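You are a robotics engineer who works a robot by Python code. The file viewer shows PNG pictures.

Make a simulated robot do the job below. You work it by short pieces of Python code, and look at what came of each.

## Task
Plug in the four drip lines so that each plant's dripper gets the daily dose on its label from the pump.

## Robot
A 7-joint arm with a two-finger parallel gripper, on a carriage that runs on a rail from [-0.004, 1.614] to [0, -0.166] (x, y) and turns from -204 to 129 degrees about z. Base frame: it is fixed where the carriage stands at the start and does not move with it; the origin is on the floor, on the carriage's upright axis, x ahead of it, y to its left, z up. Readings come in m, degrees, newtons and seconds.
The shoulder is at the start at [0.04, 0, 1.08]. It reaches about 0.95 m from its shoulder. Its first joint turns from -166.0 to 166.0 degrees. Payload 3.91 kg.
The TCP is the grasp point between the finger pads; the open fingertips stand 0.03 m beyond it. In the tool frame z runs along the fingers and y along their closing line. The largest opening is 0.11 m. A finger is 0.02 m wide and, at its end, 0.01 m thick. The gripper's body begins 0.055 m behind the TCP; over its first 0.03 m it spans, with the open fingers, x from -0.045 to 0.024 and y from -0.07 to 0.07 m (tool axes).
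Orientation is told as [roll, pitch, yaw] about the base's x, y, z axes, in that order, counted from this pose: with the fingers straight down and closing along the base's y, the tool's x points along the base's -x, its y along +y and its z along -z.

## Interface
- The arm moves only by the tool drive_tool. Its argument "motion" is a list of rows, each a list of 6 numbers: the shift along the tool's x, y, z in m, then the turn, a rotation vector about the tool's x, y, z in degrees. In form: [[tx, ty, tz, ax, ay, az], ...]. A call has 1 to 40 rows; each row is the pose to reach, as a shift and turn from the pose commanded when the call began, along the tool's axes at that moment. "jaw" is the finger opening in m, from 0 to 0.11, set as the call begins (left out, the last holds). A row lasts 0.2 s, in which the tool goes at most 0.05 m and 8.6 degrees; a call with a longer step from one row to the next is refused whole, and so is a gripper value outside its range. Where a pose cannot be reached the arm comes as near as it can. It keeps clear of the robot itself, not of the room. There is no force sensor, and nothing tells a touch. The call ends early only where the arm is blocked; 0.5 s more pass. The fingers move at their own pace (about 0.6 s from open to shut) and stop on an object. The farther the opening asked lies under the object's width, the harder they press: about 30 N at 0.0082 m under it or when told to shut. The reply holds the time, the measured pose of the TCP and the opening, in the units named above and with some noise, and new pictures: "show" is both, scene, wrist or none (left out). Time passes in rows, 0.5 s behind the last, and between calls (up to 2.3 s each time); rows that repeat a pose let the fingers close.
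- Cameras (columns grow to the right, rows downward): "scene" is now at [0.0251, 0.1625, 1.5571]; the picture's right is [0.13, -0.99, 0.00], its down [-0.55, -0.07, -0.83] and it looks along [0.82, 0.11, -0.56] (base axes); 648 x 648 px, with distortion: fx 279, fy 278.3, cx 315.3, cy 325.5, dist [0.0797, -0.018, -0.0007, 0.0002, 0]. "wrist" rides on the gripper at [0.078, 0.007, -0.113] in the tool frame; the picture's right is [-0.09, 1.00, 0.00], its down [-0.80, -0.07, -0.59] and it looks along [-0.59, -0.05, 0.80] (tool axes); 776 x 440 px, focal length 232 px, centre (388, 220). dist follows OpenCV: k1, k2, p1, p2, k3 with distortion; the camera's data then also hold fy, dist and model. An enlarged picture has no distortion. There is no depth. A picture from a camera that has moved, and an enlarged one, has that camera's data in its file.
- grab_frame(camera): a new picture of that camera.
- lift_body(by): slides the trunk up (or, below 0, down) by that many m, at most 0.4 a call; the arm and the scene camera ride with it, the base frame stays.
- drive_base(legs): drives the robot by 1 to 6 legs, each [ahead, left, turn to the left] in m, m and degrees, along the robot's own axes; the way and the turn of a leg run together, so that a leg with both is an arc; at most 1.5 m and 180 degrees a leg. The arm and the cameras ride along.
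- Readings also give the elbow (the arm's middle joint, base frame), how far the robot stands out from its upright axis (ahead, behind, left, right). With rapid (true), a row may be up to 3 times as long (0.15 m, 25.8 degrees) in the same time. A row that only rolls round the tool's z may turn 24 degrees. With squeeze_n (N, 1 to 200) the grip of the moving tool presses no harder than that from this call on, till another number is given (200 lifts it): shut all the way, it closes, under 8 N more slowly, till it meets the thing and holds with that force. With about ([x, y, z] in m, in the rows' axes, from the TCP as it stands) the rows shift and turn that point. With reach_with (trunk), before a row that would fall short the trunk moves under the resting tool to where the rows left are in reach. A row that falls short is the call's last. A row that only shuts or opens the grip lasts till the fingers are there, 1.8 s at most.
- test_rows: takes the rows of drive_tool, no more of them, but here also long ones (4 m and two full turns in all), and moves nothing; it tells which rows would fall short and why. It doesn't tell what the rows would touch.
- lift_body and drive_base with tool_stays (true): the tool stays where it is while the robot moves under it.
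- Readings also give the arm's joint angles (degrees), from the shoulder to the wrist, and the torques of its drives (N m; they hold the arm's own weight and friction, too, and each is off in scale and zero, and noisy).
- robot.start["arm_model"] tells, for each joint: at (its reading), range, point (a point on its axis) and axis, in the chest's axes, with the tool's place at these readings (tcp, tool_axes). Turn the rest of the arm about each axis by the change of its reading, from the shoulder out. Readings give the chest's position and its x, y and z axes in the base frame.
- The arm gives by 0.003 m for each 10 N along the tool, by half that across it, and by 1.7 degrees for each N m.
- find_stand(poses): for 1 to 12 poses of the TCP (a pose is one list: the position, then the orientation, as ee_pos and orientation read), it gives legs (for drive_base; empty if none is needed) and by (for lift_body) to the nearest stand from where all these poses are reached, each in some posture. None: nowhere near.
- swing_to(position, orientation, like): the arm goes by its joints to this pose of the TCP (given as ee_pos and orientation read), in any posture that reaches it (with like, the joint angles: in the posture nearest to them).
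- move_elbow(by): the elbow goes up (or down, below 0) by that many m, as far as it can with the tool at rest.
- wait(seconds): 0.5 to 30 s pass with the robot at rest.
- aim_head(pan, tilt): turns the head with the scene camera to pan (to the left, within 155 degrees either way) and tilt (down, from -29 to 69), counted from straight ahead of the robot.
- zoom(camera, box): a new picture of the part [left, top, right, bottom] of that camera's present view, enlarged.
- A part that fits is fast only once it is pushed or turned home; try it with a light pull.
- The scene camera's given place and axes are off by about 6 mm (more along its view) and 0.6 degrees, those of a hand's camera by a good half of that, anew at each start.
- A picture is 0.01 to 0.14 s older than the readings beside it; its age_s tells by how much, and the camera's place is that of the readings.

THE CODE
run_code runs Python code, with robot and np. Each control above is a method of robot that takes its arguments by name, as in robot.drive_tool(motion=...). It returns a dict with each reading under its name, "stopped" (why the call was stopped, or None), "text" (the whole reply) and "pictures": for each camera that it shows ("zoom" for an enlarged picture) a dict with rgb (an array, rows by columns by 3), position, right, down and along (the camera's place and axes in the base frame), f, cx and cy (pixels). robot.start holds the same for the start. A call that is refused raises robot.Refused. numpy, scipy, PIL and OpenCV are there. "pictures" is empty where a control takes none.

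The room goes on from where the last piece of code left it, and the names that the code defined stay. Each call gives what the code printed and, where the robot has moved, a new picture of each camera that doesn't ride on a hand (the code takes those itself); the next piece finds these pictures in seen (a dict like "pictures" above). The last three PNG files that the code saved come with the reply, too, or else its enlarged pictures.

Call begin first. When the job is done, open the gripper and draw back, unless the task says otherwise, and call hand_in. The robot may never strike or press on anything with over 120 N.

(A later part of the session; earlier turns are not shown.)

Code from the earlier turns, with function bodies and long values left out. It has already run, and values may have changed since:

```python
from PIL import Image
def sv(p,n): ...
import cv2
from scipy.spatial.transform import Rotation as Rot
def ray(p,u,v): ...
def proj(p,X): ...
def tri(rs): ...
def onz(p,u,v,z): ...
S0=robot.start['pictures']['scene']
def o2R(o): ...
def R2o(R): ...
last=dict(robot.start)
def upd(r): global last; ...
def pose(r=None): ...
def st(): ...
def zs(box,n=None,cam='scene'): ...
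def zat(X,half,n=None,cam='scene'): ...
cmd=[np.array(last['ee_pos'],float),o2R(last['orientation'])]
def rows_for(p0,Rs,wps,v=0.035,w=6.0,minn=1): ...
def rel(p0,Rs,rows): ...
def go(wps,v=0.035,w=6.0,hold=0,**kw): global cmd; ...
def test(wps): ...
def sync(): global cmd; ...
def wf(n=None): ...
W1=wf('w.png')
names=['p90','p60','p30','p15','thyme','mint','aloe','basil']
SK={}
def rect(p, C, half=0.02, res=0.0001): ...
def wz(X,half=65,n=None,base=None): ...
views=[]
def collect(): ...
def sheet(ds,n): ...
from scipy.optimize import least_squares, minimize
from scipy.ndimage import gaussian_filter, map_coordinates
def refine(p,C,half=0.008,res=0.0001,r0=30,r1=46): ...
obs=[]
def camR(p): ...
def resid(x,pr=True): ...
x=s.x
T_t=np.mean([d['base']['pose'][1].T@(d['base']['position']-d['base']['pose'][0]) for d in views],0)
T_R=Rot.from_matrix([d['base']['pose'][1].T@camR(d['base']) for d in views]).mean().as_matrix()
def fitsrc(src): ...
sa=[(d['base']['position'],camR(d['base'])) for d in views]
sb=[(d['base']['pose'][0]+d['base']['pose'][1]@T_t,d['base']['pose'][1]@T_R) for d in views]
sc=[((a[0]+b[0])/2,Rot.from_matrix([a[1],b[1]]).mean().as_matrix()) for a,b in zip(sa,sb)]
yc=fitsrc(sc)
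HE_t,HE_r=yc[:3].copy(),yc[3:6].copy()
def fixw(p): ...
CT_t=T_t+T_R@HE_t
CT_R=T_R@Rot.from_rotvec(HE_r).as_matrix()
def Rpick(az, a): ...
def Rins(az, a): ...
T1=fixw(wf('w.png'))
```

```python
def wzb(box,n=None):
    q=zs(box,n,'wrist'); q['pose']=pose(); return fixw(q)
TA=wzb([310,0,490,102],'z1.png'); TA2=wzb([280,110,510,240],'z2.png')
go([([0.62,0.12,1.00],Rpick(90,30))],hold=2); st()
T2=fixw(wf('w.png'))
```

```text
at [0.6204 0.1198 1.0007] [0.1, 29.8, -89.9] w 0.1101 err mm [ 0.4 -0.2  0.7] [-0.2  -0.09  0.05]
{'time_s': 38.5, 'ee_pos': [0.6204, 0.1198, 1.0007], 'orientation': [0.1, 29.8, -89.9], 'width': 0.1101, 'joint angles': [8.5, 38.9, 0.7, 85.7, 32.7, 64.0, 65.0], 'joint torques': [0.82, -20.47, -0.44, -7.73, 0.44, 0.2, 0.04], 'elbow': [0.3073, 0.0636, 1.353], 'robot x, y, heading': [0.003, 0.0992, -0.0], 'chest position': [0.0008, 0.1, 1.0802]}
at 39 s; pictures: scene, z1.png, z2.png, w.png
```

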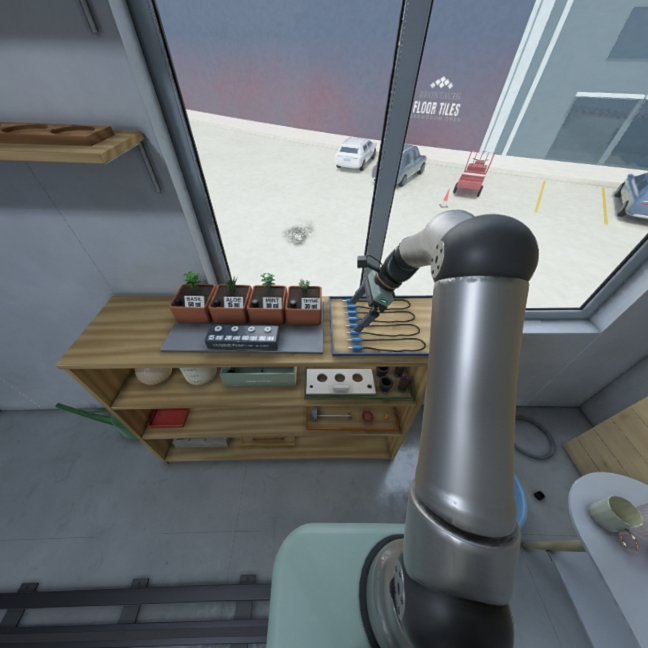

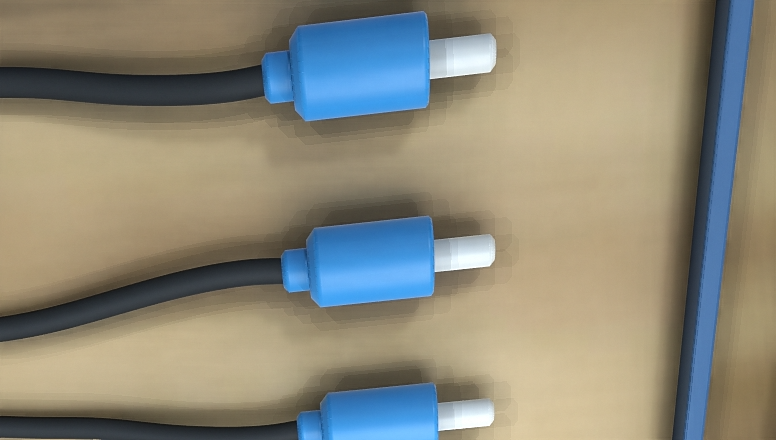

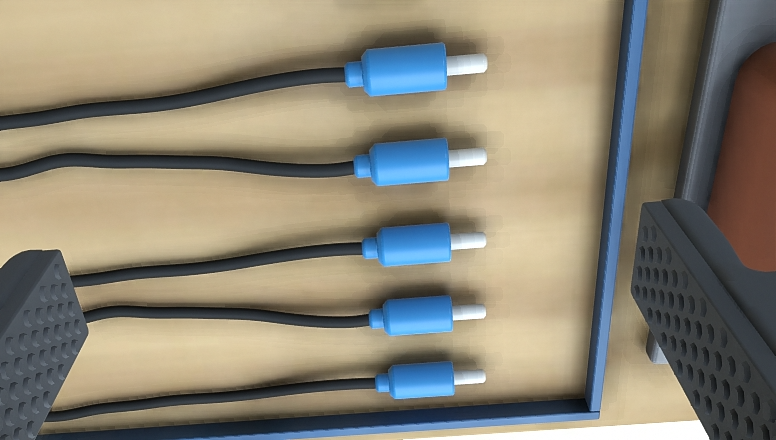

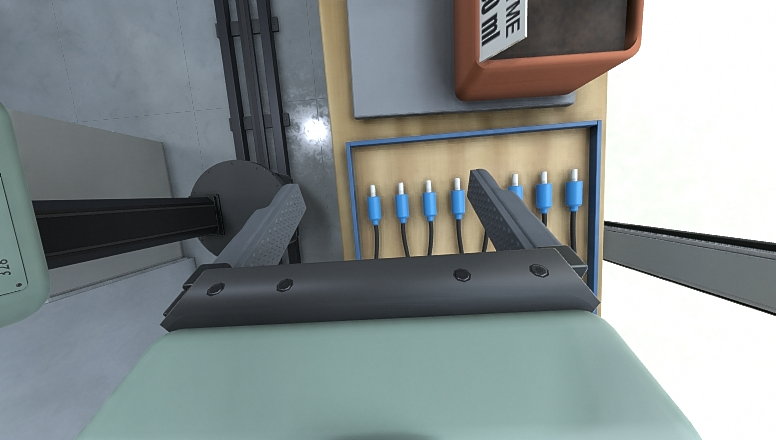

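```python
TB=wzb([345,160,485,240],'z1.png'); TB2=wzb([480,155,620,235],'z2.png')
```

```text
at 39 s; pictures: z1.png, z2.png
```

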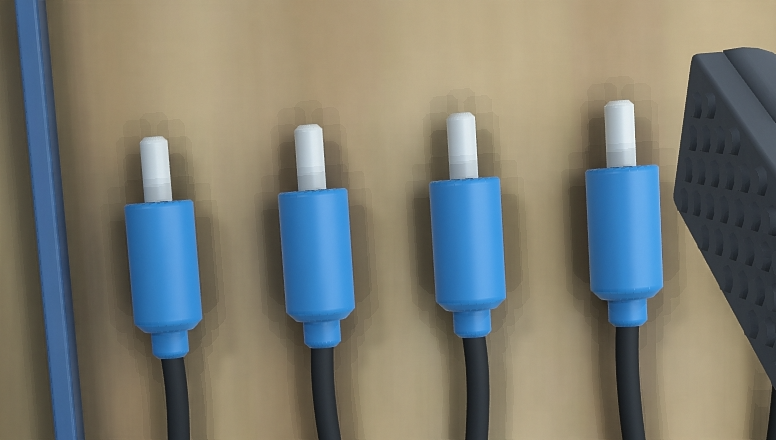

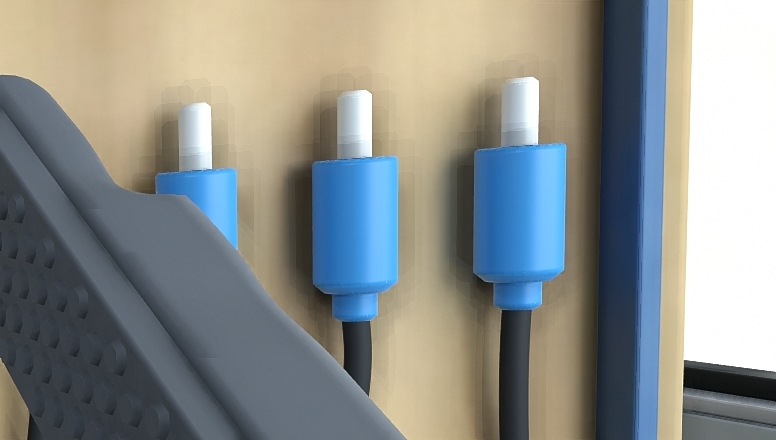

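```python
tipA=[(TA,496,51),(TA,495,248),(TA,494,412),(TA2,487,157),(TA2,486,240),(TA2,486,312),(TA2,485,377)]
tipA=[(TA,496,51),(TA,495,248),(TA,494,412),(TA2,487,63),None,(TA2,486,240),(TA2,486,312),(TA2,485,377)]
tipB=[(TB,153,137),(TB,308,125),(TB,461,113),(TB,619,101),None,(TB2,195,103),(TB2,355,91),(TB2,521,78)]
bkA=[(TA,262,78),(TA,282,271),None,(TA2,345,75),None,(TA2,362,249),(TA2,370,319),(TA2,376,383)]
bkB=[(TB,171,358),(TB,323,348),(TB,473,337),(TB,628,326),None,None,(TB2,356,320),(TB2,517,309)]
for a,b in list(zip(tipA,tipB))+list(zip(bkA,bkB)):
    if a and b: print(tri([ray(*a),ray(*b)]))
zc=0.846
for nm,a,b in [('bodydia',(TB,126,205),(TB,193,201)),('pindia',(TB,141,160),(TB,170,158)),('pinlen',(TB,153,137),(TB,159,203)),('body',(TB,159,203),(TB,168,326)),('all',(TB,153,137),(TB,171,358)),('hose',(TB,164,400),(TB,188,400))]:
    print(nm,np.linalg.norm(onz(*a,zc)-onz(*b,zc)))
print('tray corner near',tri([ray(T2,347,143),ray(W1,152,27)]) )
print('tray corner far',tri([ray(T2,601,121),ray(T1,458,232)]))
print([onz(T1,u,v,0.842) for u,v in [(372,20),(250,18),(200,27),(174,52),(190,84),(215,91),(300,78),(376,63)]])
pts=np.array([onz(T1,u,v,0.842) for u,v in [(372,20),(250,18),(200,27),(180,38),(174,52),(178,70),(190,84),(215,91),(300,78),(376,63)]]); print(np.linalg.norm(np.diff(pts,axis=0),axis=1).sum())
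```

```text
(array([0.5995, 0.1455, 0.8503]), [9.221638335364988e-05, 9.221638335357137e-05])
(array([0.6332, 0.1456, 0.8504]), [0.0002092930920495773, 0.00020929309204950153])
(array([0.6664, 0.1456, 0.8508]), [7.521411494281876e-05, 7.52141149427184e-05])
(array([0.7   , 0.1455, 0.8512]), [3.697834536626202e-05, 3.697834536617216e-05])
(array([0.7672, 0.1458, 0.8499]), [4.84755119060072e-06, 4.847551190486168e-06])
(array([0.798 , 0.1456, 0.8536]), [7.095760807901206e-05, 7.095760807931525e-05])
(array([0.8338, 0.1457, 0.8504]), [0.00010240295826780872, 0.00010240295826822475])
(array([0.5994, 0.0965, 0.8485]), [5.1704568562002924e-05, 5.170456856202935e-05])
(array([0.6333, 0.0969, 0.8525]), [0.00012204134993126309, 0.00012204134993141966])
(array([0.6999, 0.097 , 0.8512]), [8.829625647830455e-05, 8.829625647798566e-05])
(array([0.798 , 0.0977, 0.8533]), [0.00028797104848250234, 0.0002879710484825534])
(array([0.8311, 0.0976, 0.8534]), [0.00016647066257262694, 0.00016647066257245136])
bodydia 0.015018898132373315
pindia 0.0064807291673739595
pinlen 0.014610872212812697
body 0.027639598368837653
all 0.04954705826087844
hose 0.005457822874900196
tray corner near (array([0.5732, 0.1952, 0.8563]), [0.0016154593759406446, 0.001615459375940664])
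tray corner far (array([0.8437, 0.1922, 0.8701]), [0.0014575811133099477, 0.0014575811133100806])
[array([0.6002, 0.0971, 0.842 ]), array([ 0.5891, -0.0161,  0.842 ]), array([ 0.5914, -0.0663,  0.842 ]), array([ 0.6076, -0.103 ,  0.842 ]), array([ 0.6354, -0.1033,  0.842 ]), array([ 0.6439, -0.0801,  0.842 ]), array([0.6399, 0.0156, 0.842 ]), array([0.6337, 0.097 , 0.842 ])]
0.4368898845449304
at 39 s; pictures: none, as the robot has not moved
```

```python
def toolcam(p):
    q=dict(p); q['position']=CT_t; q['right'],q['down'],q['along']=CT_R.T; return q
def mark(p,pts,n,col=(255,0,0),lines=None):
    im=p['rgb'].copy()
    for X in pts:
        u,v=proj(p,X)-0.5; cv2.circle(im,(int(round(u*16)),int(round(v*16))),32,col,-1,cv2.LINE_AA,4)
    Image.fromarray(im).save(n); return im
def fcorn(w): return [[sx*0.01,sy*(w/2+t),zz] for sx in(-1,1) for sy in (-1,1) for t in (0,0.01) for zz in (0.03,)]+[[sx*0.01,sy*w/2,0.01] for sx in(-1,1) for sy in (-1,1)]
F1=toolcam(wzb([250,150,520,250])); mark(F1,fcorn(0.11),'z1.png')
r=go([([0.633,0.10,0.93],Rpick(90,45))],jaw=0.024,hold=2)
F2=toolcam(wzb([320,150,450,224])); mark(F2,fcorn(r['width']),'z2.png'); T3=fixw(wf('w.png'))
```

```text
at [0.6339 0.1007 0.9316] [0.5, 44.7, -89.5] w 0.0241 err mm [0.9 0.7 1.6] [-0.3  -0.36  0.15]
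at 40 s; pictures: scene, z1.png, z2.png, w.png
```

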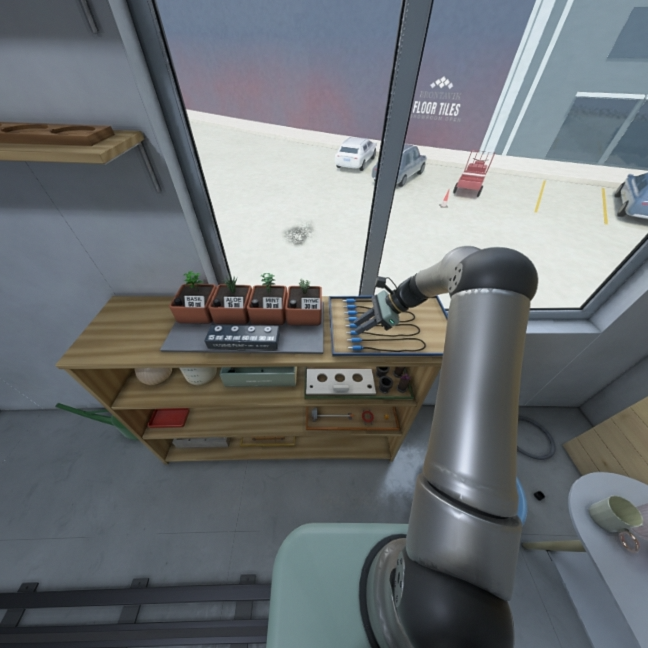

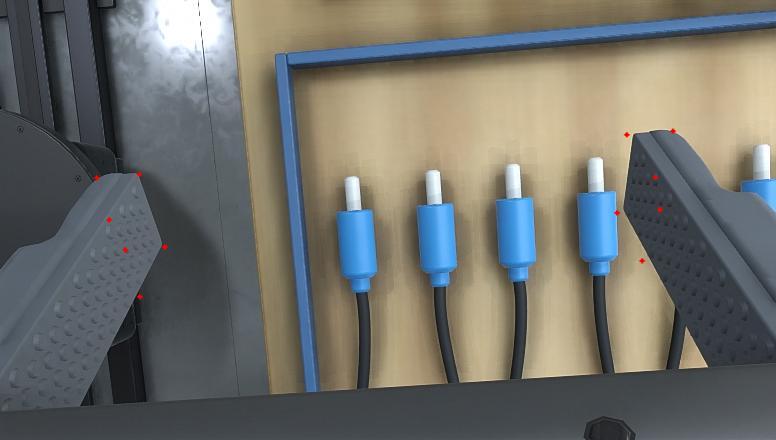

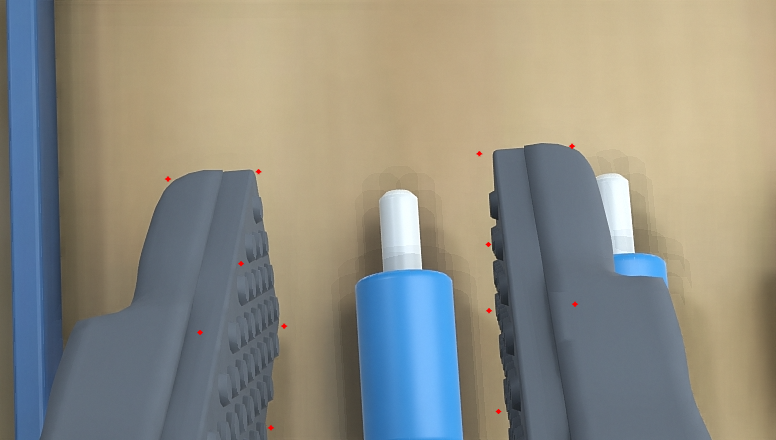

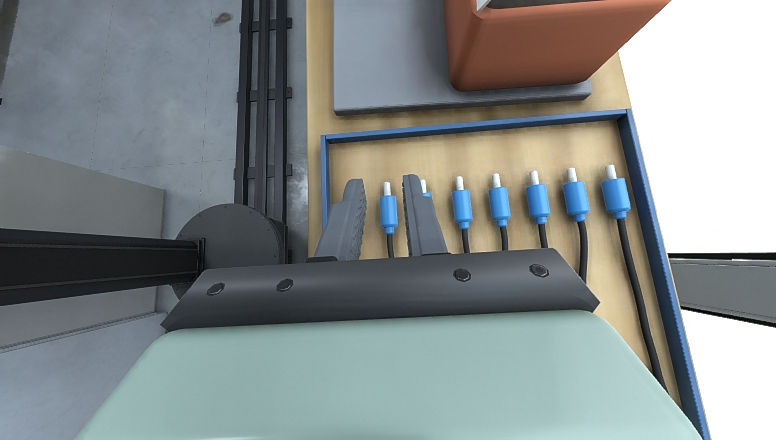

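```python
DIM=dict(rp=0.0032,lp=0.0143,rb=0.0074,lb=0.025,rt=0.0024)
def projN(p,X):
    d=np.asarray(X)-p['position']; z=d@p['along']
    return np.stack([p['cx']+p['f']*(d@p['right'])/z,p['cy']+p['f']*(d@p['down'])/z],-1)
def model_pts(p,tip,ax,D,smax=None):
    # ax points out of the pin's tip; gives silhouette points, outward directions, kinds
    ax=ax/np.linalg.norm(ax); c=p['position']-tip; h=c-(c@ax)*ax; dist=np.linalg.norm(h); e1=h/dist; e2=np.cross(ax,e1)
    P=[];N=[];K=[]
    for kind,r_,ss in [(0,D['rp'],np.linspace(0.002,D['lp']-0.003,8)),(1,D['rb'],np.linspace(D['lp']+0.0015,D['lp']+(smax or D['lb']-0.001),14))]:
        cs=r_/dist; sn=np.sqrt(1-cs*cs)
        for sg in(-1,1):
            n=cs*e1+sg*sn*e2
            for s_ in ss: P.append(tip-ax*s_+r_*n);N.append(n);K.append(kind)
    sg=1 if c@ax<0 else -1
    for t in np.radians(np.linspace(-50,50,7)):
        P.append(tip+D['rt']*(sg*np.cos(t)*e1+np.sin(t)*e2));N.append(ax);K.append(0)
    for t in np.radians([-66,-58,-50,-42,-35,35,42,50,58,66]):
        P.append(tip-ax*D['lp']+(D['rb']-0.0004)*((1 if c@ax+D['lp']<0 else -1)*np.cos(t)*e1+np.sin(t)*e2));N.append(ax);K.append(1)
    return np.array(P),np.array(N),np.array(K)
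def edges(p,tip,ax,D,rng,smax=None):
    if 'f32' not in p: p['f32']=gaussian_filter(p['rgb'].astype('f4'),(0.8,0.8,0))
    im=p['f32']; P,N,K=model_pts(p,tip,ax,D,smax); U=projN(p,P); n=projN(p,P+N*1e-4)-U
    a2=projN(p,tip+ax*1e-3)-projN(p,tip); a2/=np.linalg.norm(a2); side=np.abs(N@ax)<0.5
    n[side]-=np.outer(n[side]@a2,a2); n/=np.linalg.norm(n,axis=1)[:,None]
    t=np.arange(-rng,rng+.01,0.5); S=U[:,None]+t[None,:,None]*n[:,None]-0.5
    C=np.stack([map_coordinates(im[...,i],[S[...,1],S[...,0]],order=1,mode='nearest') for i in range(3)],-1)
    g=np.where(K[:,None]==1,-np.gradient(C[...,2]-C[...,0],axis=1),np.linalg.norm(np.gradient(C,axis=1),axis=2))
    i=np.argmax(g*np.exp(-(t/rng)**2*0.7),1).clip(1,len(t)-2); ar=np.arange(len(U)); a,b,c=g[ar,i-1],g[ar,i],g[ar,i+1]
    off=t[i]+0.5*np.clip(0.5*(a-c)/(a-2*b+c-1e-6),-1,1)
    H,W=im.shape[:2]; w=(b>1.5)&(U[:,0]>3)&(U[:,0]<W-3)&(U[:,1]>3)&(U[:,1]<H-3)
    return U+off[:,None]*n,n,w
def fitplug(ps,tip,ax,D=None,free=(),sp=(0.01,0.01,0.01),sa=0.3,smax=None,rngs=(20,12,6,4,3),draw=None,sa3=None):
    D=dict(D or DIM); tip0=np.array(tip,float); ax0=np.array(ax,float)/np.linalg.norm(ax)
    b1=np.cross(ax0,[0,0,1.] if abs(ax0[2])<0.9 else [0,1.,0]); b1/=np.linalg.norm(b1); b2=np.cross(ax0,b1)
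    def un(x):
        a=ax0+x[3]*b1*30+x[4]*b2*30; d=dict(D); 
        for k,v in zip(free,x[5:]): d[k]=D[k]+v
        return tip0+x[:3],a/np.linalg.norm(a),d
    x=np.zeros(5+len(free))
    for rg in rngs:
        E=[edges(p,*un(x),rg,smax) for p in ps]
        def rs(x):
            t,a,d=un(x)
            return np.r_[np.concatenate([((projN(p,model_pts(p,t,a,d,smax)[0])-e)*n).sum(1)*w for p,(e,n,w) in zip(ps,E)])/0.7,x[:3]/np.array(sp),(a-ax0)/(np.array(sa3) if sa3 is not None else sa)]
        s=least_squares(rs,x,x_scale=1e-4,loss='cauchy' if rg<10 else 'soft_l1'); x=s.x
    t,a,d=un(x)
    if draw:
        p=ps[0]; im=p['rgb'].copy()
        for u in projN(p,model_pts(p,t,a,d,smax)[0])-0.5: cv2.circle(im,(int(u[0]*16),int(u[1]*16)),20,(255,0,0),-1,cv2.LINE_AA,4)
        Image.fromarray(im).save(draw)
    print('tip',t,'ax',a,'med px',round(float(np.median(np.abs(s.fun[:-6]))*0.7),2),{k:round(d[k],5) for k in free})
    return t,a,d
TC=wzb([320,160,450,234])
t,a,D=fitplug([TC,TA,TB],[0.6332,0.1456,0.8505],[0,1,0],free=('rp','lp','rb'),draw='z1.png')
fitplug([TA,TB],[0.5995,0.1456,0.8505],[0,1,0],free=('rp','lp','rb'),draw='z2.png');
fitplug([TA2,TB],[0.70,0.1456,0.8505],[0,1,0],free=('rp','lp','rb'));
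fitplug([TA2,TB2],[0.8337,0.1456,0.8505],[0,1,0],free=('rp','lp','rb'));
fitplug([TC],t,a,D);
```

```text
tip [0.6337 0.1459 0.8412] ax [-0.0021  1.     -0.004 ] med px 0.29 {'rp': np.float64(0.00317), 'lp': np.float64(0.01411), 'rb': np.float64(0.00782)}
tip [0.5994 0.1455 0.8485] ax [-0.0046  0.9996 -0.0266] med px 0.06 {'rp': np.float64(0.00305), 'lp': np.float64(0.01429), 'rb': np.float64(0.00757)}
tip [0.7006 0.1456 0.8486] ax [ 0.0002  1.     -0.0096] med px 0.11 {'rp': np.float64(0.00307), 'lp': np.float64(0.01421), 'rb': np.float64(0.00757)}
tip [0.8334 0.1457 0.8505] ax [ 0.0015  1.     -0.0066] med px 0.19 {'rp': np.float64(0.00302), 'lp': np.float64(0.01412), 'rb': np.float64(0.0075)}
tip [0.6339 0.1483 0.8451] ax [0.0003 0.9978 0.066 ] med px 0.2 {}
at 40 s; pictures: z1.png, z2.png
```

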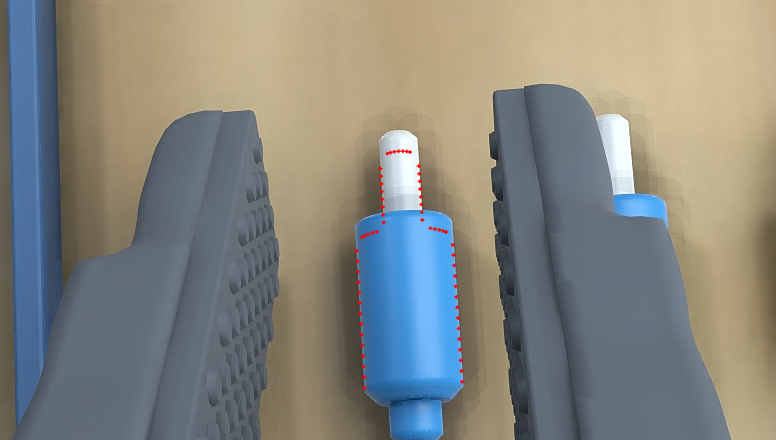

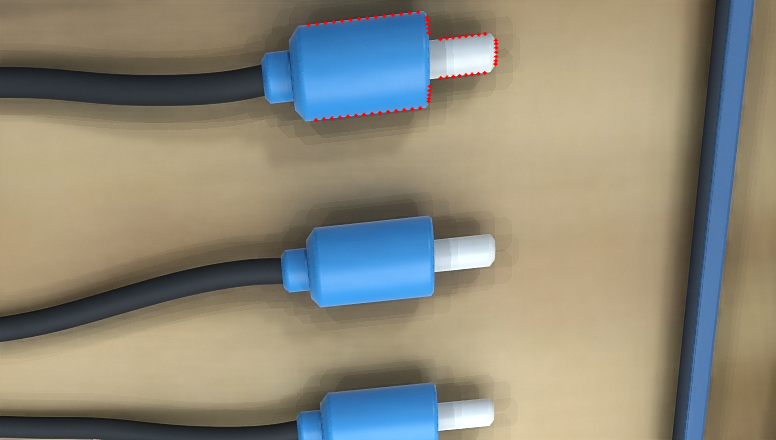

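```python
DIM=dict(rp=0.00302,lp=0.0141,rb=0.0075,lb=0.025,rt=0.0023)
UP=np.array([0,0,1.])
def grasp_pose(tip,az,a=45,clear=0.0068,back=0.031):
    R=Rpick(az,a); h=np.array([np.cos(np.radians(az)),np.sin(np.radians(az)),0])
    corner=np.array(tip)-h*back-UP*clear
    return corner-R@np.array([-0.01,0,0.03]),R
def seeplug(tip,ax,draw='z1.png',flat=True,**kw):
    b=fixw(wf()); u,v=proj(b,np.array(tip)-np.array(ax)*0.018)
    u=np.clip(u,75,701); v=np.clip(v,43,397)
    q=wzb([u-75,v-42.5,u+75,v+42.5])
    t,a,_=fitplug([q],tip,ax,draw=draw,sa3=(0.3,0.3,0.003 if flat else 0.3),rngs=(35,25,12,6,4,3),**kw)
    # the same in the tool frame, by the camera's own mount
    Rc=np.c_[q['right'],q['down'],q['along']]
    tt=CT_t+CT_R@Rc.T@(t-q['position']); at=CT_R@Rc.T@a
    print('  tool frame',tt,at)
    return t,a,tt,at
t,a,tt,at=seeplug([0.6335,0.147,0.85],[0,1,0])
P,R=grasp_pose([0.6335,0.146,0.8505],90); print(P)
go([(P+[0,0,0.015],R)],v=0.015,hold=2)
t,a,tt,at=seeplug([0.6335,0.147,0.85],[0,1,0],'z2.png')
```

```text
tip [0.6342 0.1461 0.8519] ax [-0.002   1.     -0.0006] med px 0.08 {}
  tool frame [-0.0235 -0.0001  0.0878] [0.7099 0.0004 0.7043]
[0.6335 0.1009 0.872 ]
at [0.6338 0.1024 0.8878] [0.5, 44.7, -89.5] w 0.0241 err mm [0.3 1.5 0.8] [-0.3  -0.36  0.15]
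tip [0.6337 0.146  0.852 ] ax [-0.0027  1.     -0.0008] med px 0.07 {}
  tool frame [ 0.0067 -0.0003  0.0567] [0.7099 0.0003 0.7043]
at 41 s; pictures: scene, z1.png, z2.png
```

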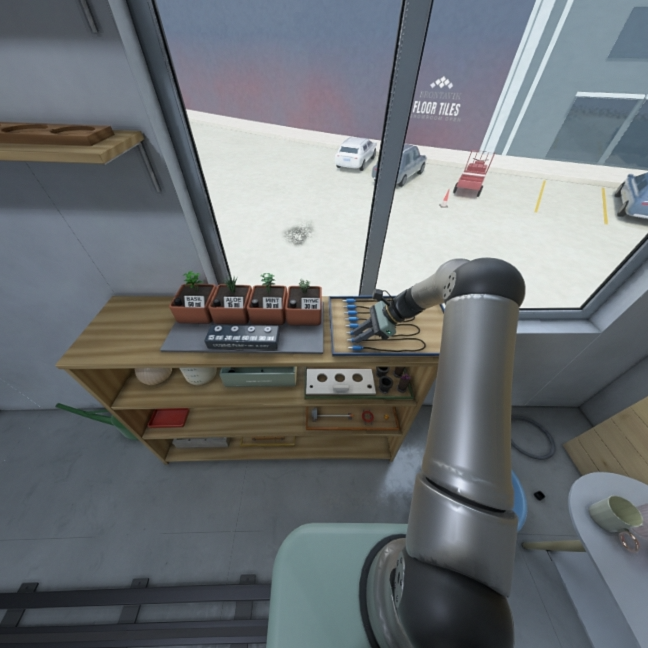

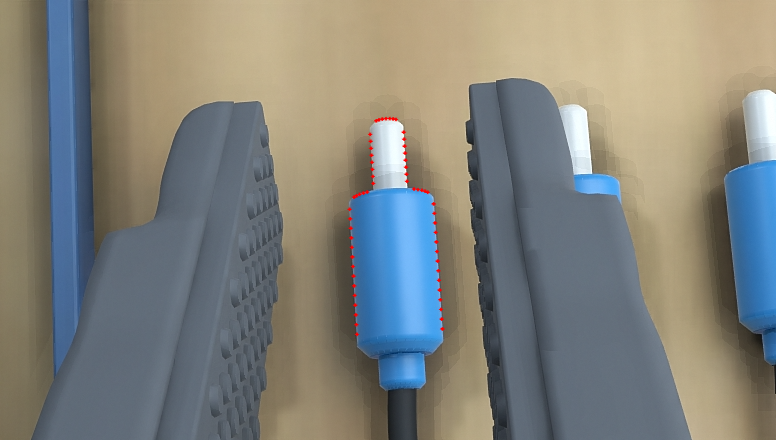

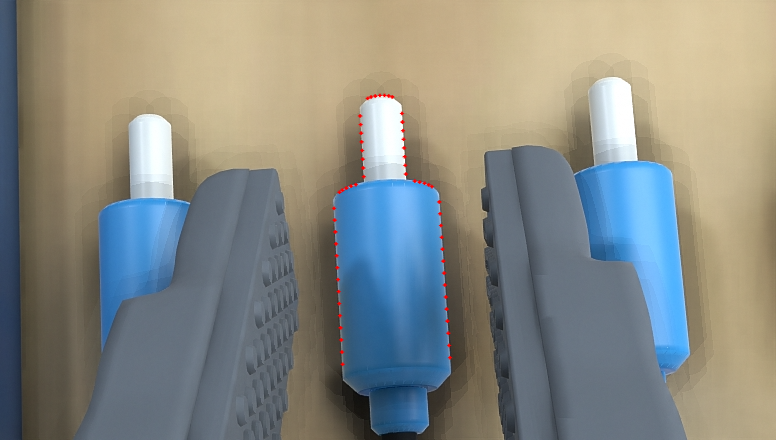

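```python
def dmove(d,v=0.01,hold=2,**kw): return go([(cmd[0]+np.array(d,float),cmd[1])],v=v,hold=hold,**kw)
def jaw(w,**kw):
    r=upd(robot.drive_tool(motion=[[0,0,0,0,0,0]],jaw=w,**kw)); print('width',r['width'],r['ee_pos']); return r
def seeheld(tt,at,draw='z1.png',smax=0.02,sa=0.1,**kw):
    u,v=projN(toolcam(wf()),np.array(tt)-np.array(at)*0.015)
    q=toolcam(wzb([u-65,v-37,u+65,v+37]))
    t,a,_=fitplug([q],tt,at,draw=draw,smax=smax,sa=sa,**kw)
    print('  lean',np.degrees(np.arctan2(a[2],a[0])),'side',np.degrees(np.arcsin(a[1]))); return t,a
dmove([-0.0003,0,-0.0142],v=0.005); print(last['joint torques'])
t,a,tt,at=seeplug([0.6335,0.146,0.852],[0,1,0],'z1.png')
jaw(0.0)
ht,ha=seeheld(tt,at,'z2.png')
dmove([0,0,0.03]); 
ht,ha=seeheld(ht,ha,'z3.png')
```

```text
at [0.6332 0.1002 0.8748] [0.5, 44.6, -89.5] w 0.0241 err mm [ 0.  -0.7  2. ] [-0.4  -0.36  0.15]
[0.91, -22.94, 0.49, -6.09, 0.58, 0.37, 0.01]
tip [0.6331 0.1455 0.8518] ax [-0.0043  1.     -0.    ] med px 0.2 {}
  tool frame [ 0.0162 -0.0001  0.0475] [ 0.7109 -0.0021  0.7033]
width 0.0136 [0.6329, 0.1001, 0.8748]
tip [ 0.0121 -0.0003  0.0592] ax [0.7828 0.0185 0.622 ] med px 0.43 {}
  lean 38.4732075843349 side 1.0619073790994296
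at [0.6333 0.1014 0.904 ] [0.5, 44.6, -89.6] w 0.0136 err mm [0.1 0.5 1.2] [-0.4  -0.36  0.05]
tip [ 0.0121 -0.0003  0.0592] ax [0.7827 0.0199 0.622 ] med px 0.53 {}
  lean 38.47311672902382 side 1.1384073145671922
at 44 s; pictures: scene, z1.png, z2.png, z3.png
```

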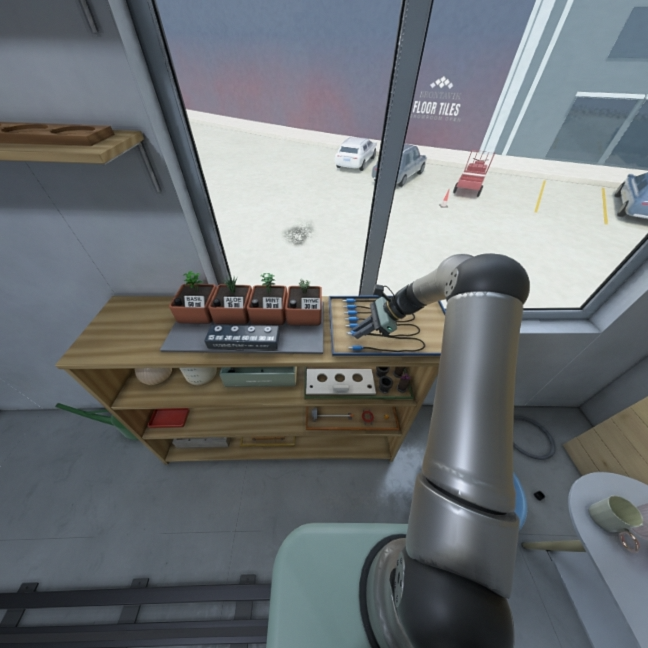

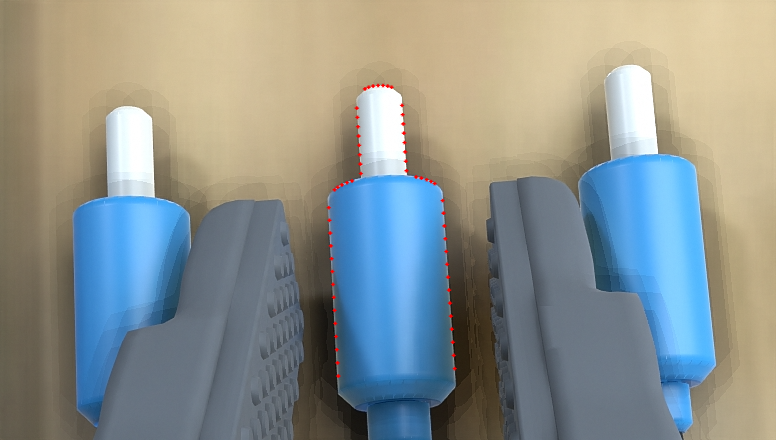

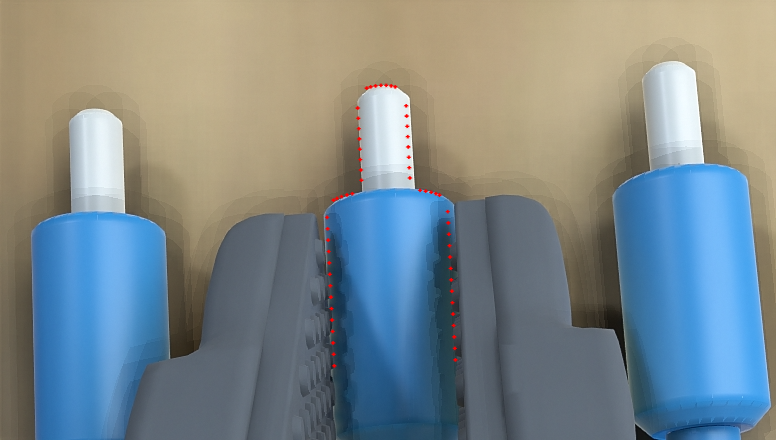

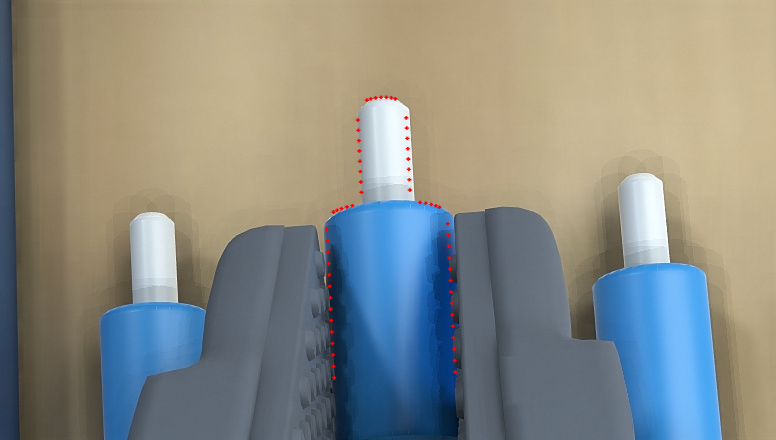

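```python
def seeheld(tt,at,draw='z1.png'):
    u,v=projN(toolcam(wf()),np.array(tt)-np.array(at)*0.015)
    q=toolcam(wzb([u-65,v-37,u+65,v+37]))
    t,a,_=fitplug([q],tt,at,draw=draw,smax=0.0016,sa=0.03,sp=(0.002,0.002,0.002),rngs=(12,6,4,3))
    print('  lean',round(np.degrees(np.arctan2(a[2],a[0])),2),'side',round(np.degrees(np.arcsin(a[1])),2)); return t,a
ht,ha=seeheld(tt,at,'z1.png')
go([([0.62,0.08,1.03],cmd[1])],v=0.02,hold=1)
r=upd(robot.drive_base(legs=[[0,0.2,0]],tool_stays=True)); sync(); st()
zat([0.66,0.03,0.9],70,'z2.png');
```

```text
tip [0.016  0.0006 0.0482] ax [0.7148 0.0131 0.6992] med px 0.13 {}
  lean 44.37 side 0.75
at [0.62   0.0815 1.0317] [0.5, 44.6, -89.6] w 0.0136 err mm [0.  1.5 1.7] [-0.4  -0.36  0.05]
{'time_s': 50.5, 'ee_pos': [0.6191, 0.0834, 1.0307], 'orientation': [0.5, 44.7, -89.6], 'width': 0.0136, 'joint angles': [32.9, 55.2, 1.7, 55.1, 35.8, 95.5, 53.3], 'joint torques': [1.27, -24.1, 0.17, -8.09, 0.86, 0.45, 0.0], 'elbow': [0.3221, 0.1213, 1.267], 'robot x, y, heading': [0.0001, 0.3008, 0.3], 'chest position': [-0.0009, 0.3029, 1.08]}
at 50 s; pictures: scene, z1.png, z2.png
```

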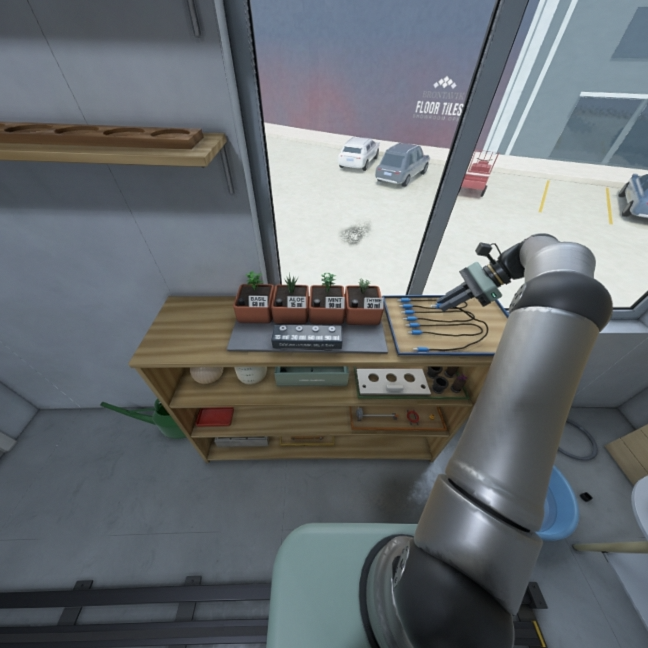

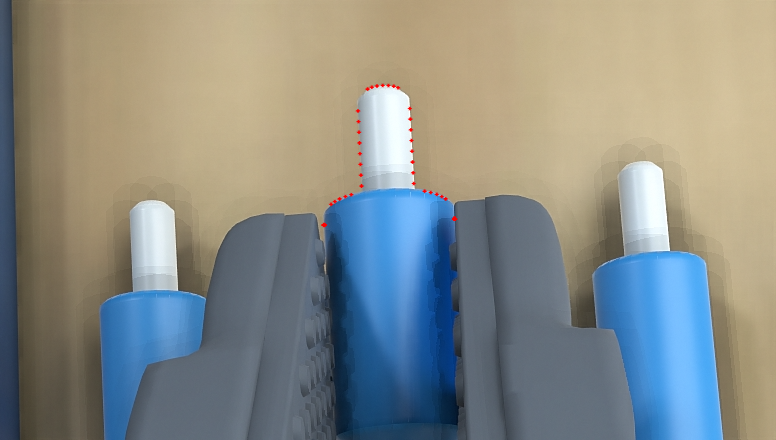

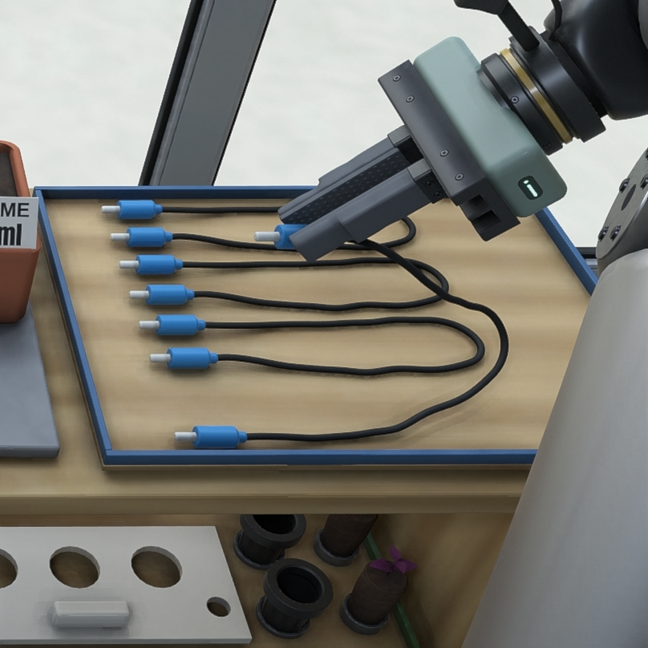

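```python
wp=[([0.60,0.12,1.20],Rpick(90,30)),([0.60,0.16,1.33],Rpick(90,20))]
test(wp)
go(wp,v=0.02,w=4,hold=2); st()
zat([0.6,0.08,1.08],130,'z1.png');
```

```text
would fall short: row 4 (row 4: joint 6 at its end (1 is at the shoulder); short by 0.021 m and 1.0 degrees; the last pose is in reach with the trunk moved by 0.05 m; with reach_with the robot looks for a place from which the rows are in reach)
OFF [-0.0013 -0.0053 -0.019 ] [1.6    0.0014 0.1   ] time_s: 54.5
ee_pos: [0.5987, 0.1547, 1.311]
orientation: [0.0, 21.6, -89.9]
width: 0.0136
joint angles: [30.0, 42.9, 29.7, 28.1, 1.9, 115.7, 83.9]
joint torques: [1.3, -21.13, 0.81, -6.48, 0.54, -0.2, -0.04]
elbow: [0.2922, 0.1753, 1.3391]
out of reach, approached as far as the arm can: row 16 (row 16: joint 6 at its end (1 is at the shoulder); short by 0.021 m and 1.0 degrees)
joints allow a turn about the tool's z of: [90.0, -260.0]
trunk travel left (down, up): [-0.525, 0.065]
robot x, y, heading: [0.0001, 0.3008, 0.3]
stands out: [0.656, 0.209, 1.521, 0.679]
chest position: [-0.0012, 0.304, 1.0812]
chest axes: [[1.0, 0.0011, 0.0002], [-0.0011, 1.0, 0.0001], [-0.0002, -0.0001, 1.0]]
head pan, tilt: [0.0, 45.0]
{'time_s': 54.5, 'ee_pos': [0.5987, 0.1547, 1.311], 'orientation': [0.0, 21.6, -89.9], 'width': 0.0136, 'joint angles': [30.0, 42.9, 29.7, 28.1, 1.9, 115.7, 83.9], 'joint torques': [1.3, -21.13, 0.81, -6.48, 0.54, -0.2, -0.04], 'elbow': [0.2922, 0.1753, 1.3391], 'robot x, y, heading': [0.0001, 0.3008, 0.3], 'chest position': [-0.0012, 0.304, 1.0812]}
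at 55 s; pictures: scene, z1.png
```

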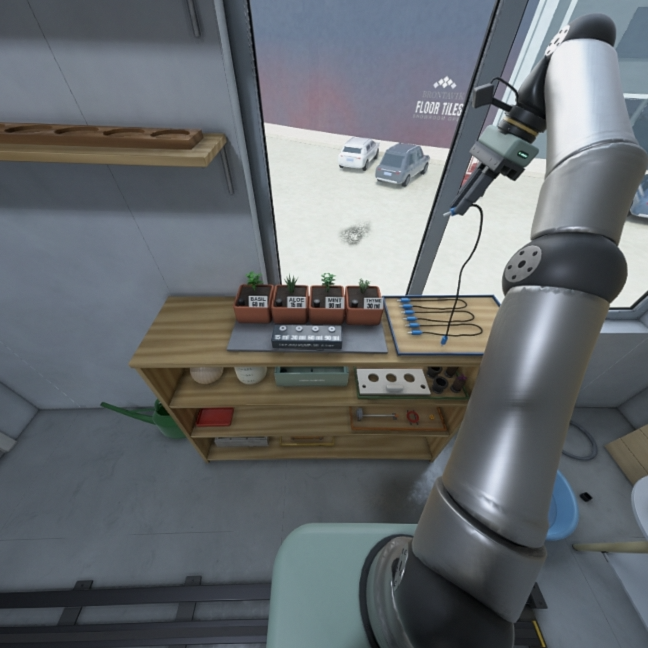

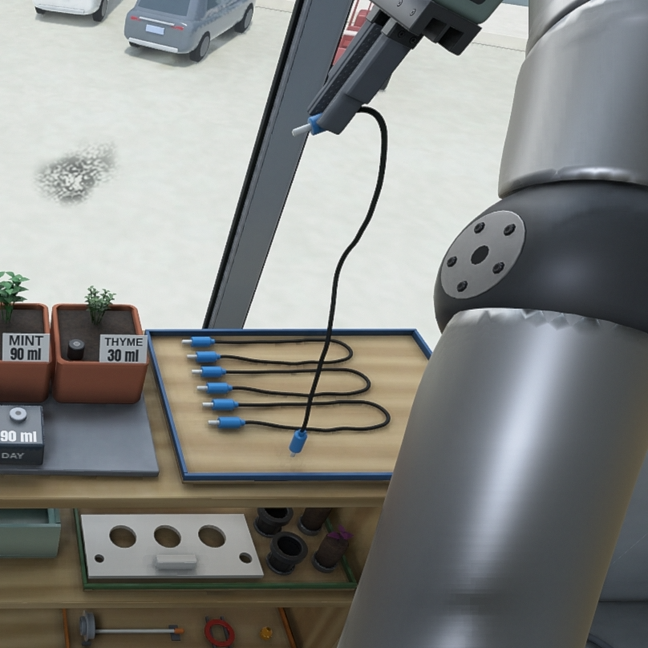

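```python
sync()
S=seen['scene']
for nm,(u,v),z in [('table FL',(128,364),0.84),('table BL',(168,296),0.84),('mat FL',(225,349),0.845),('mat FR',(386,352),0.845),('basil FLtop',(232,306),0.93),('thyme FRtop',(383,309),0.93)]: print(nm,onz(S,u,v,z))
_go=go
def go(wps,v=0.035,w=6.0,hold=0,check=True,**kw):
    if check:
        rows=rows_for(cmd[0],cmd[1],wps,0.06,12)
        tx=robot.test_rows(motion=rel(cmd[0],cmd[1],rows[:40]))['text']
        if 'every row is in reach' not in tx: raise RuntimeError(tx)
    r=_go(wps,v,w,hold,**kw)
    if 'out of reach' in r['text'] or r.get('stopped'): sync(); raise RuntimeError('short')
    return r
go([([0.55,0.18,1.36],Rins(0,45))],v=0.015,w=4,hold=3); st()
zat([0.6,0.2,1.12],130,'z1.png');
```

```text
table FL [0.5505 1.0224 0.84  ]
table BL [0.8786 1.0261 0.84  ]
mat FL [0.6044 0.7452 0.845 ]
mat FR [0.5923 0.2275 0.845 ]
basil FLtop [0.7182 0.7292 0.93  ]
thyme FRtop [0.7042 0.2326 0.93  ]
at [0.5508 0.1796 1.359 ] [0.1, -45.2, -0.4] w 0.0136 err mm [ 0.8 -0.4 -1. ] [ 0.07 -0.2  -0.33]
{'time_s': 63.0, 'ee_pos': [0.5508, 0.1796, 1.359], 'orientation': [0.1, -45.2, -0.4], 'width': 0.0136, 'joint angles': [56.9, -2.1, 37.0, 90.7, 19.7, 49.1, -26.3], 'joint torques': [1.11, -6.92, -0.8, -9.55, 0.29, -0.93, 0.04], 'elbow': [0.0645, 0.3027, 1.4609], 'robot x, y, heading': [0.0001, 0.3008, 0.3], 'chest position': [-0.0001, 0.3028, 1.0785]}
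at 63 s; pictures: scene, z1.png
```

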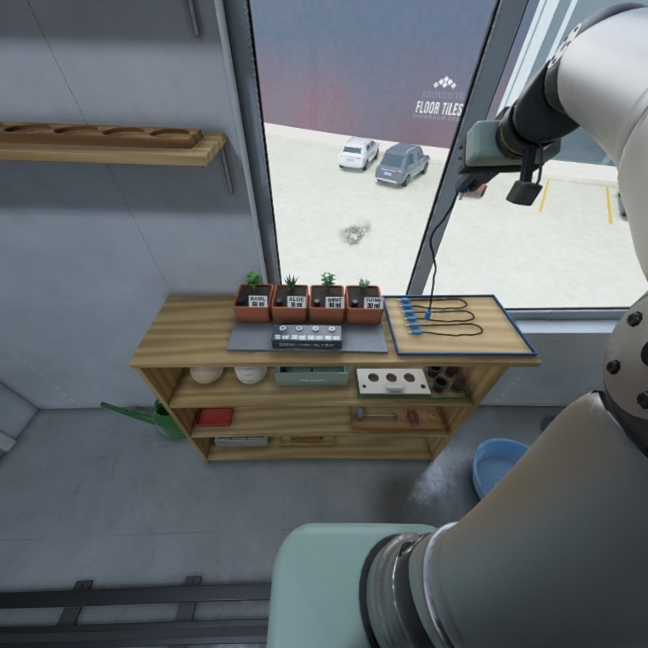

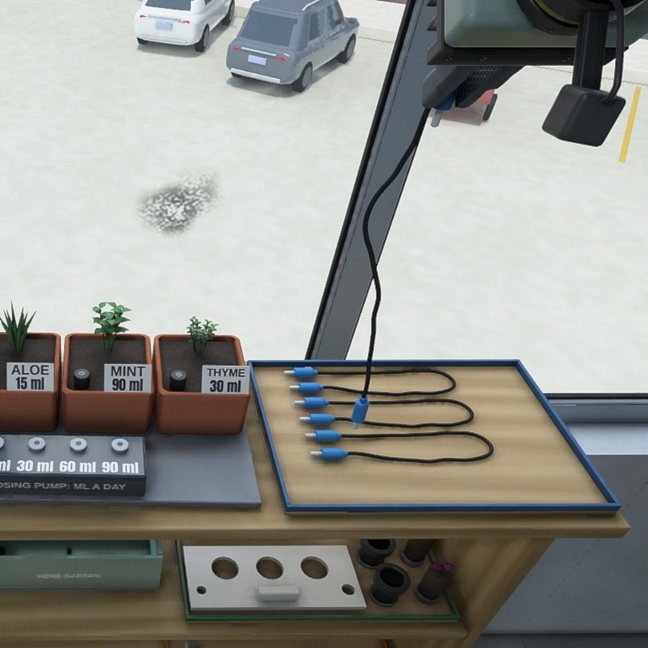

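```python
print('shelf FR low',tri([ray(S,207,164),ray(S0,164,229)]))
print('shelf BR',tri([ray(S,225,136),ray(S0,185,210)]))
p=wf('w.png')
```

```text
shelf FR low (array([0.8372, 0.7336, 1.312 ]), [0.002021458934839569, 0.0020214589348391335])
shelf BR (array([0.9033, 0.6907, 1.3562]), [7.483099130301488e-05, 7.483099130288934e-05])
at 65 s; pictures: w.png
```

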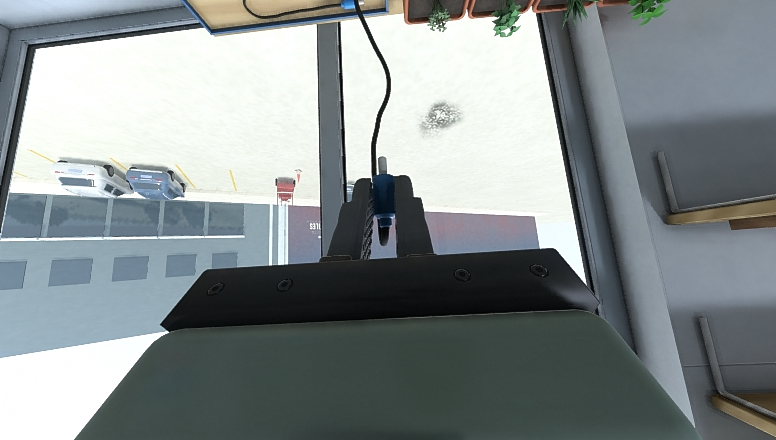

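```python
def drive(dy,**kw):
    r=upd(robot.drive_base(legs=[[0,dy,0]],**kw)); sync(); print(r['robot x, y, heading'],r['ee_pos']); return r
drive(0.65); upd(robot.wait(seconds=2))
go([([0.57,0.88,1.31],Rins(0,45))],v=0.015,hold=5)
Z=zat([0.6,0.88,1.05],110,'z1.png'); p=wf('w.png')
```

```text
[-0.0019, 0.9448, 0.2] [0.5495, 0.8221, 1.3592]
at [0.5691 0.8806 1.3097] [0.2, -45.0, -0.1] w 0.0136 err mm [-0.9  0.6 -0.3] [ 0.14 -0.    0.04]
at 76 s; pictures: scene, z1.png, w.png
```

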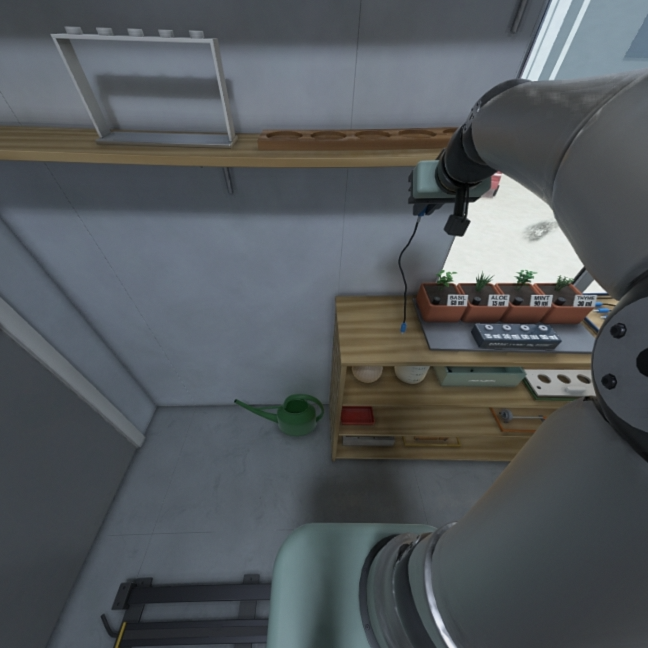

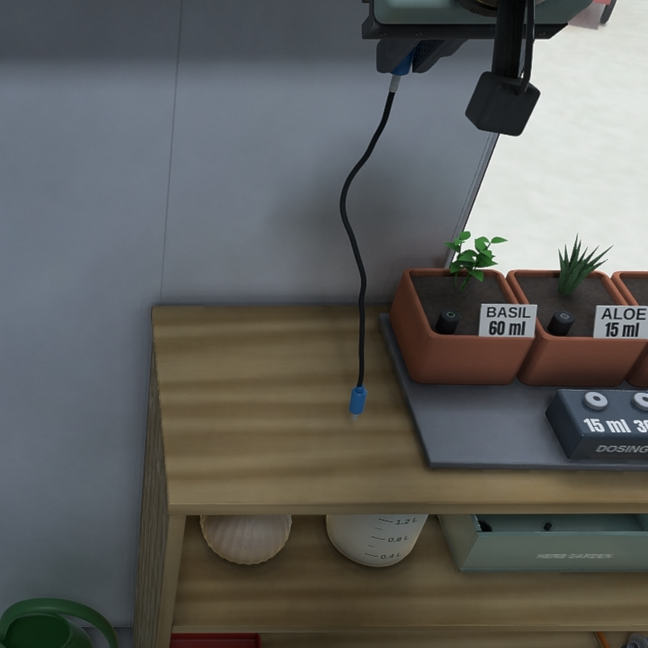

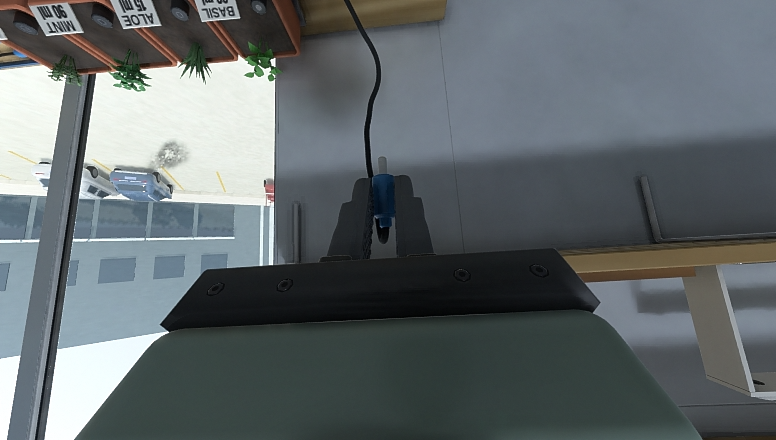

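```python
RI=Rins(0,45)
go([([0.57,0.915,1.30],RI)],v=0.01,hold=5)
go([([0.57,0.91,1.26],RI),([0.57,0.86,1.22],RI),([0.57,0.78,1.16],RI)],v=0.01,hold=2)
Z=zat([0.6,0.82,0.98],80,'z1.png')
go([([0.60,0.66,1.09],RI)],v=0.012,hold=2)
Z=zat([0.64,0.74,0.94],80,'z2.png'); p=wf('w.png')
```

```text
at [0.5702 0.9147 1.3008] [0.2, -45.0, -0.1] w 0.0136 err mm [ 0.2 -0.3  0.8] [ 0.14 -0.    0.04]
at [0.5694 0.7806 1.1609] [0.2, -45.0, -0.1] w 0.0136 err mm [-0.6  0.6  0.9] [ 0.14 -0.    0.04]
at [0.6003 0.6595 1.0902] [0.2, -45.0, -0.1] w 0.0136 err mm [ 0.3 -0.5  0.2] [ 0.14 -0.    0.04]
at 89 s; pictures: scene, z1.png, z2.png, w.png
```

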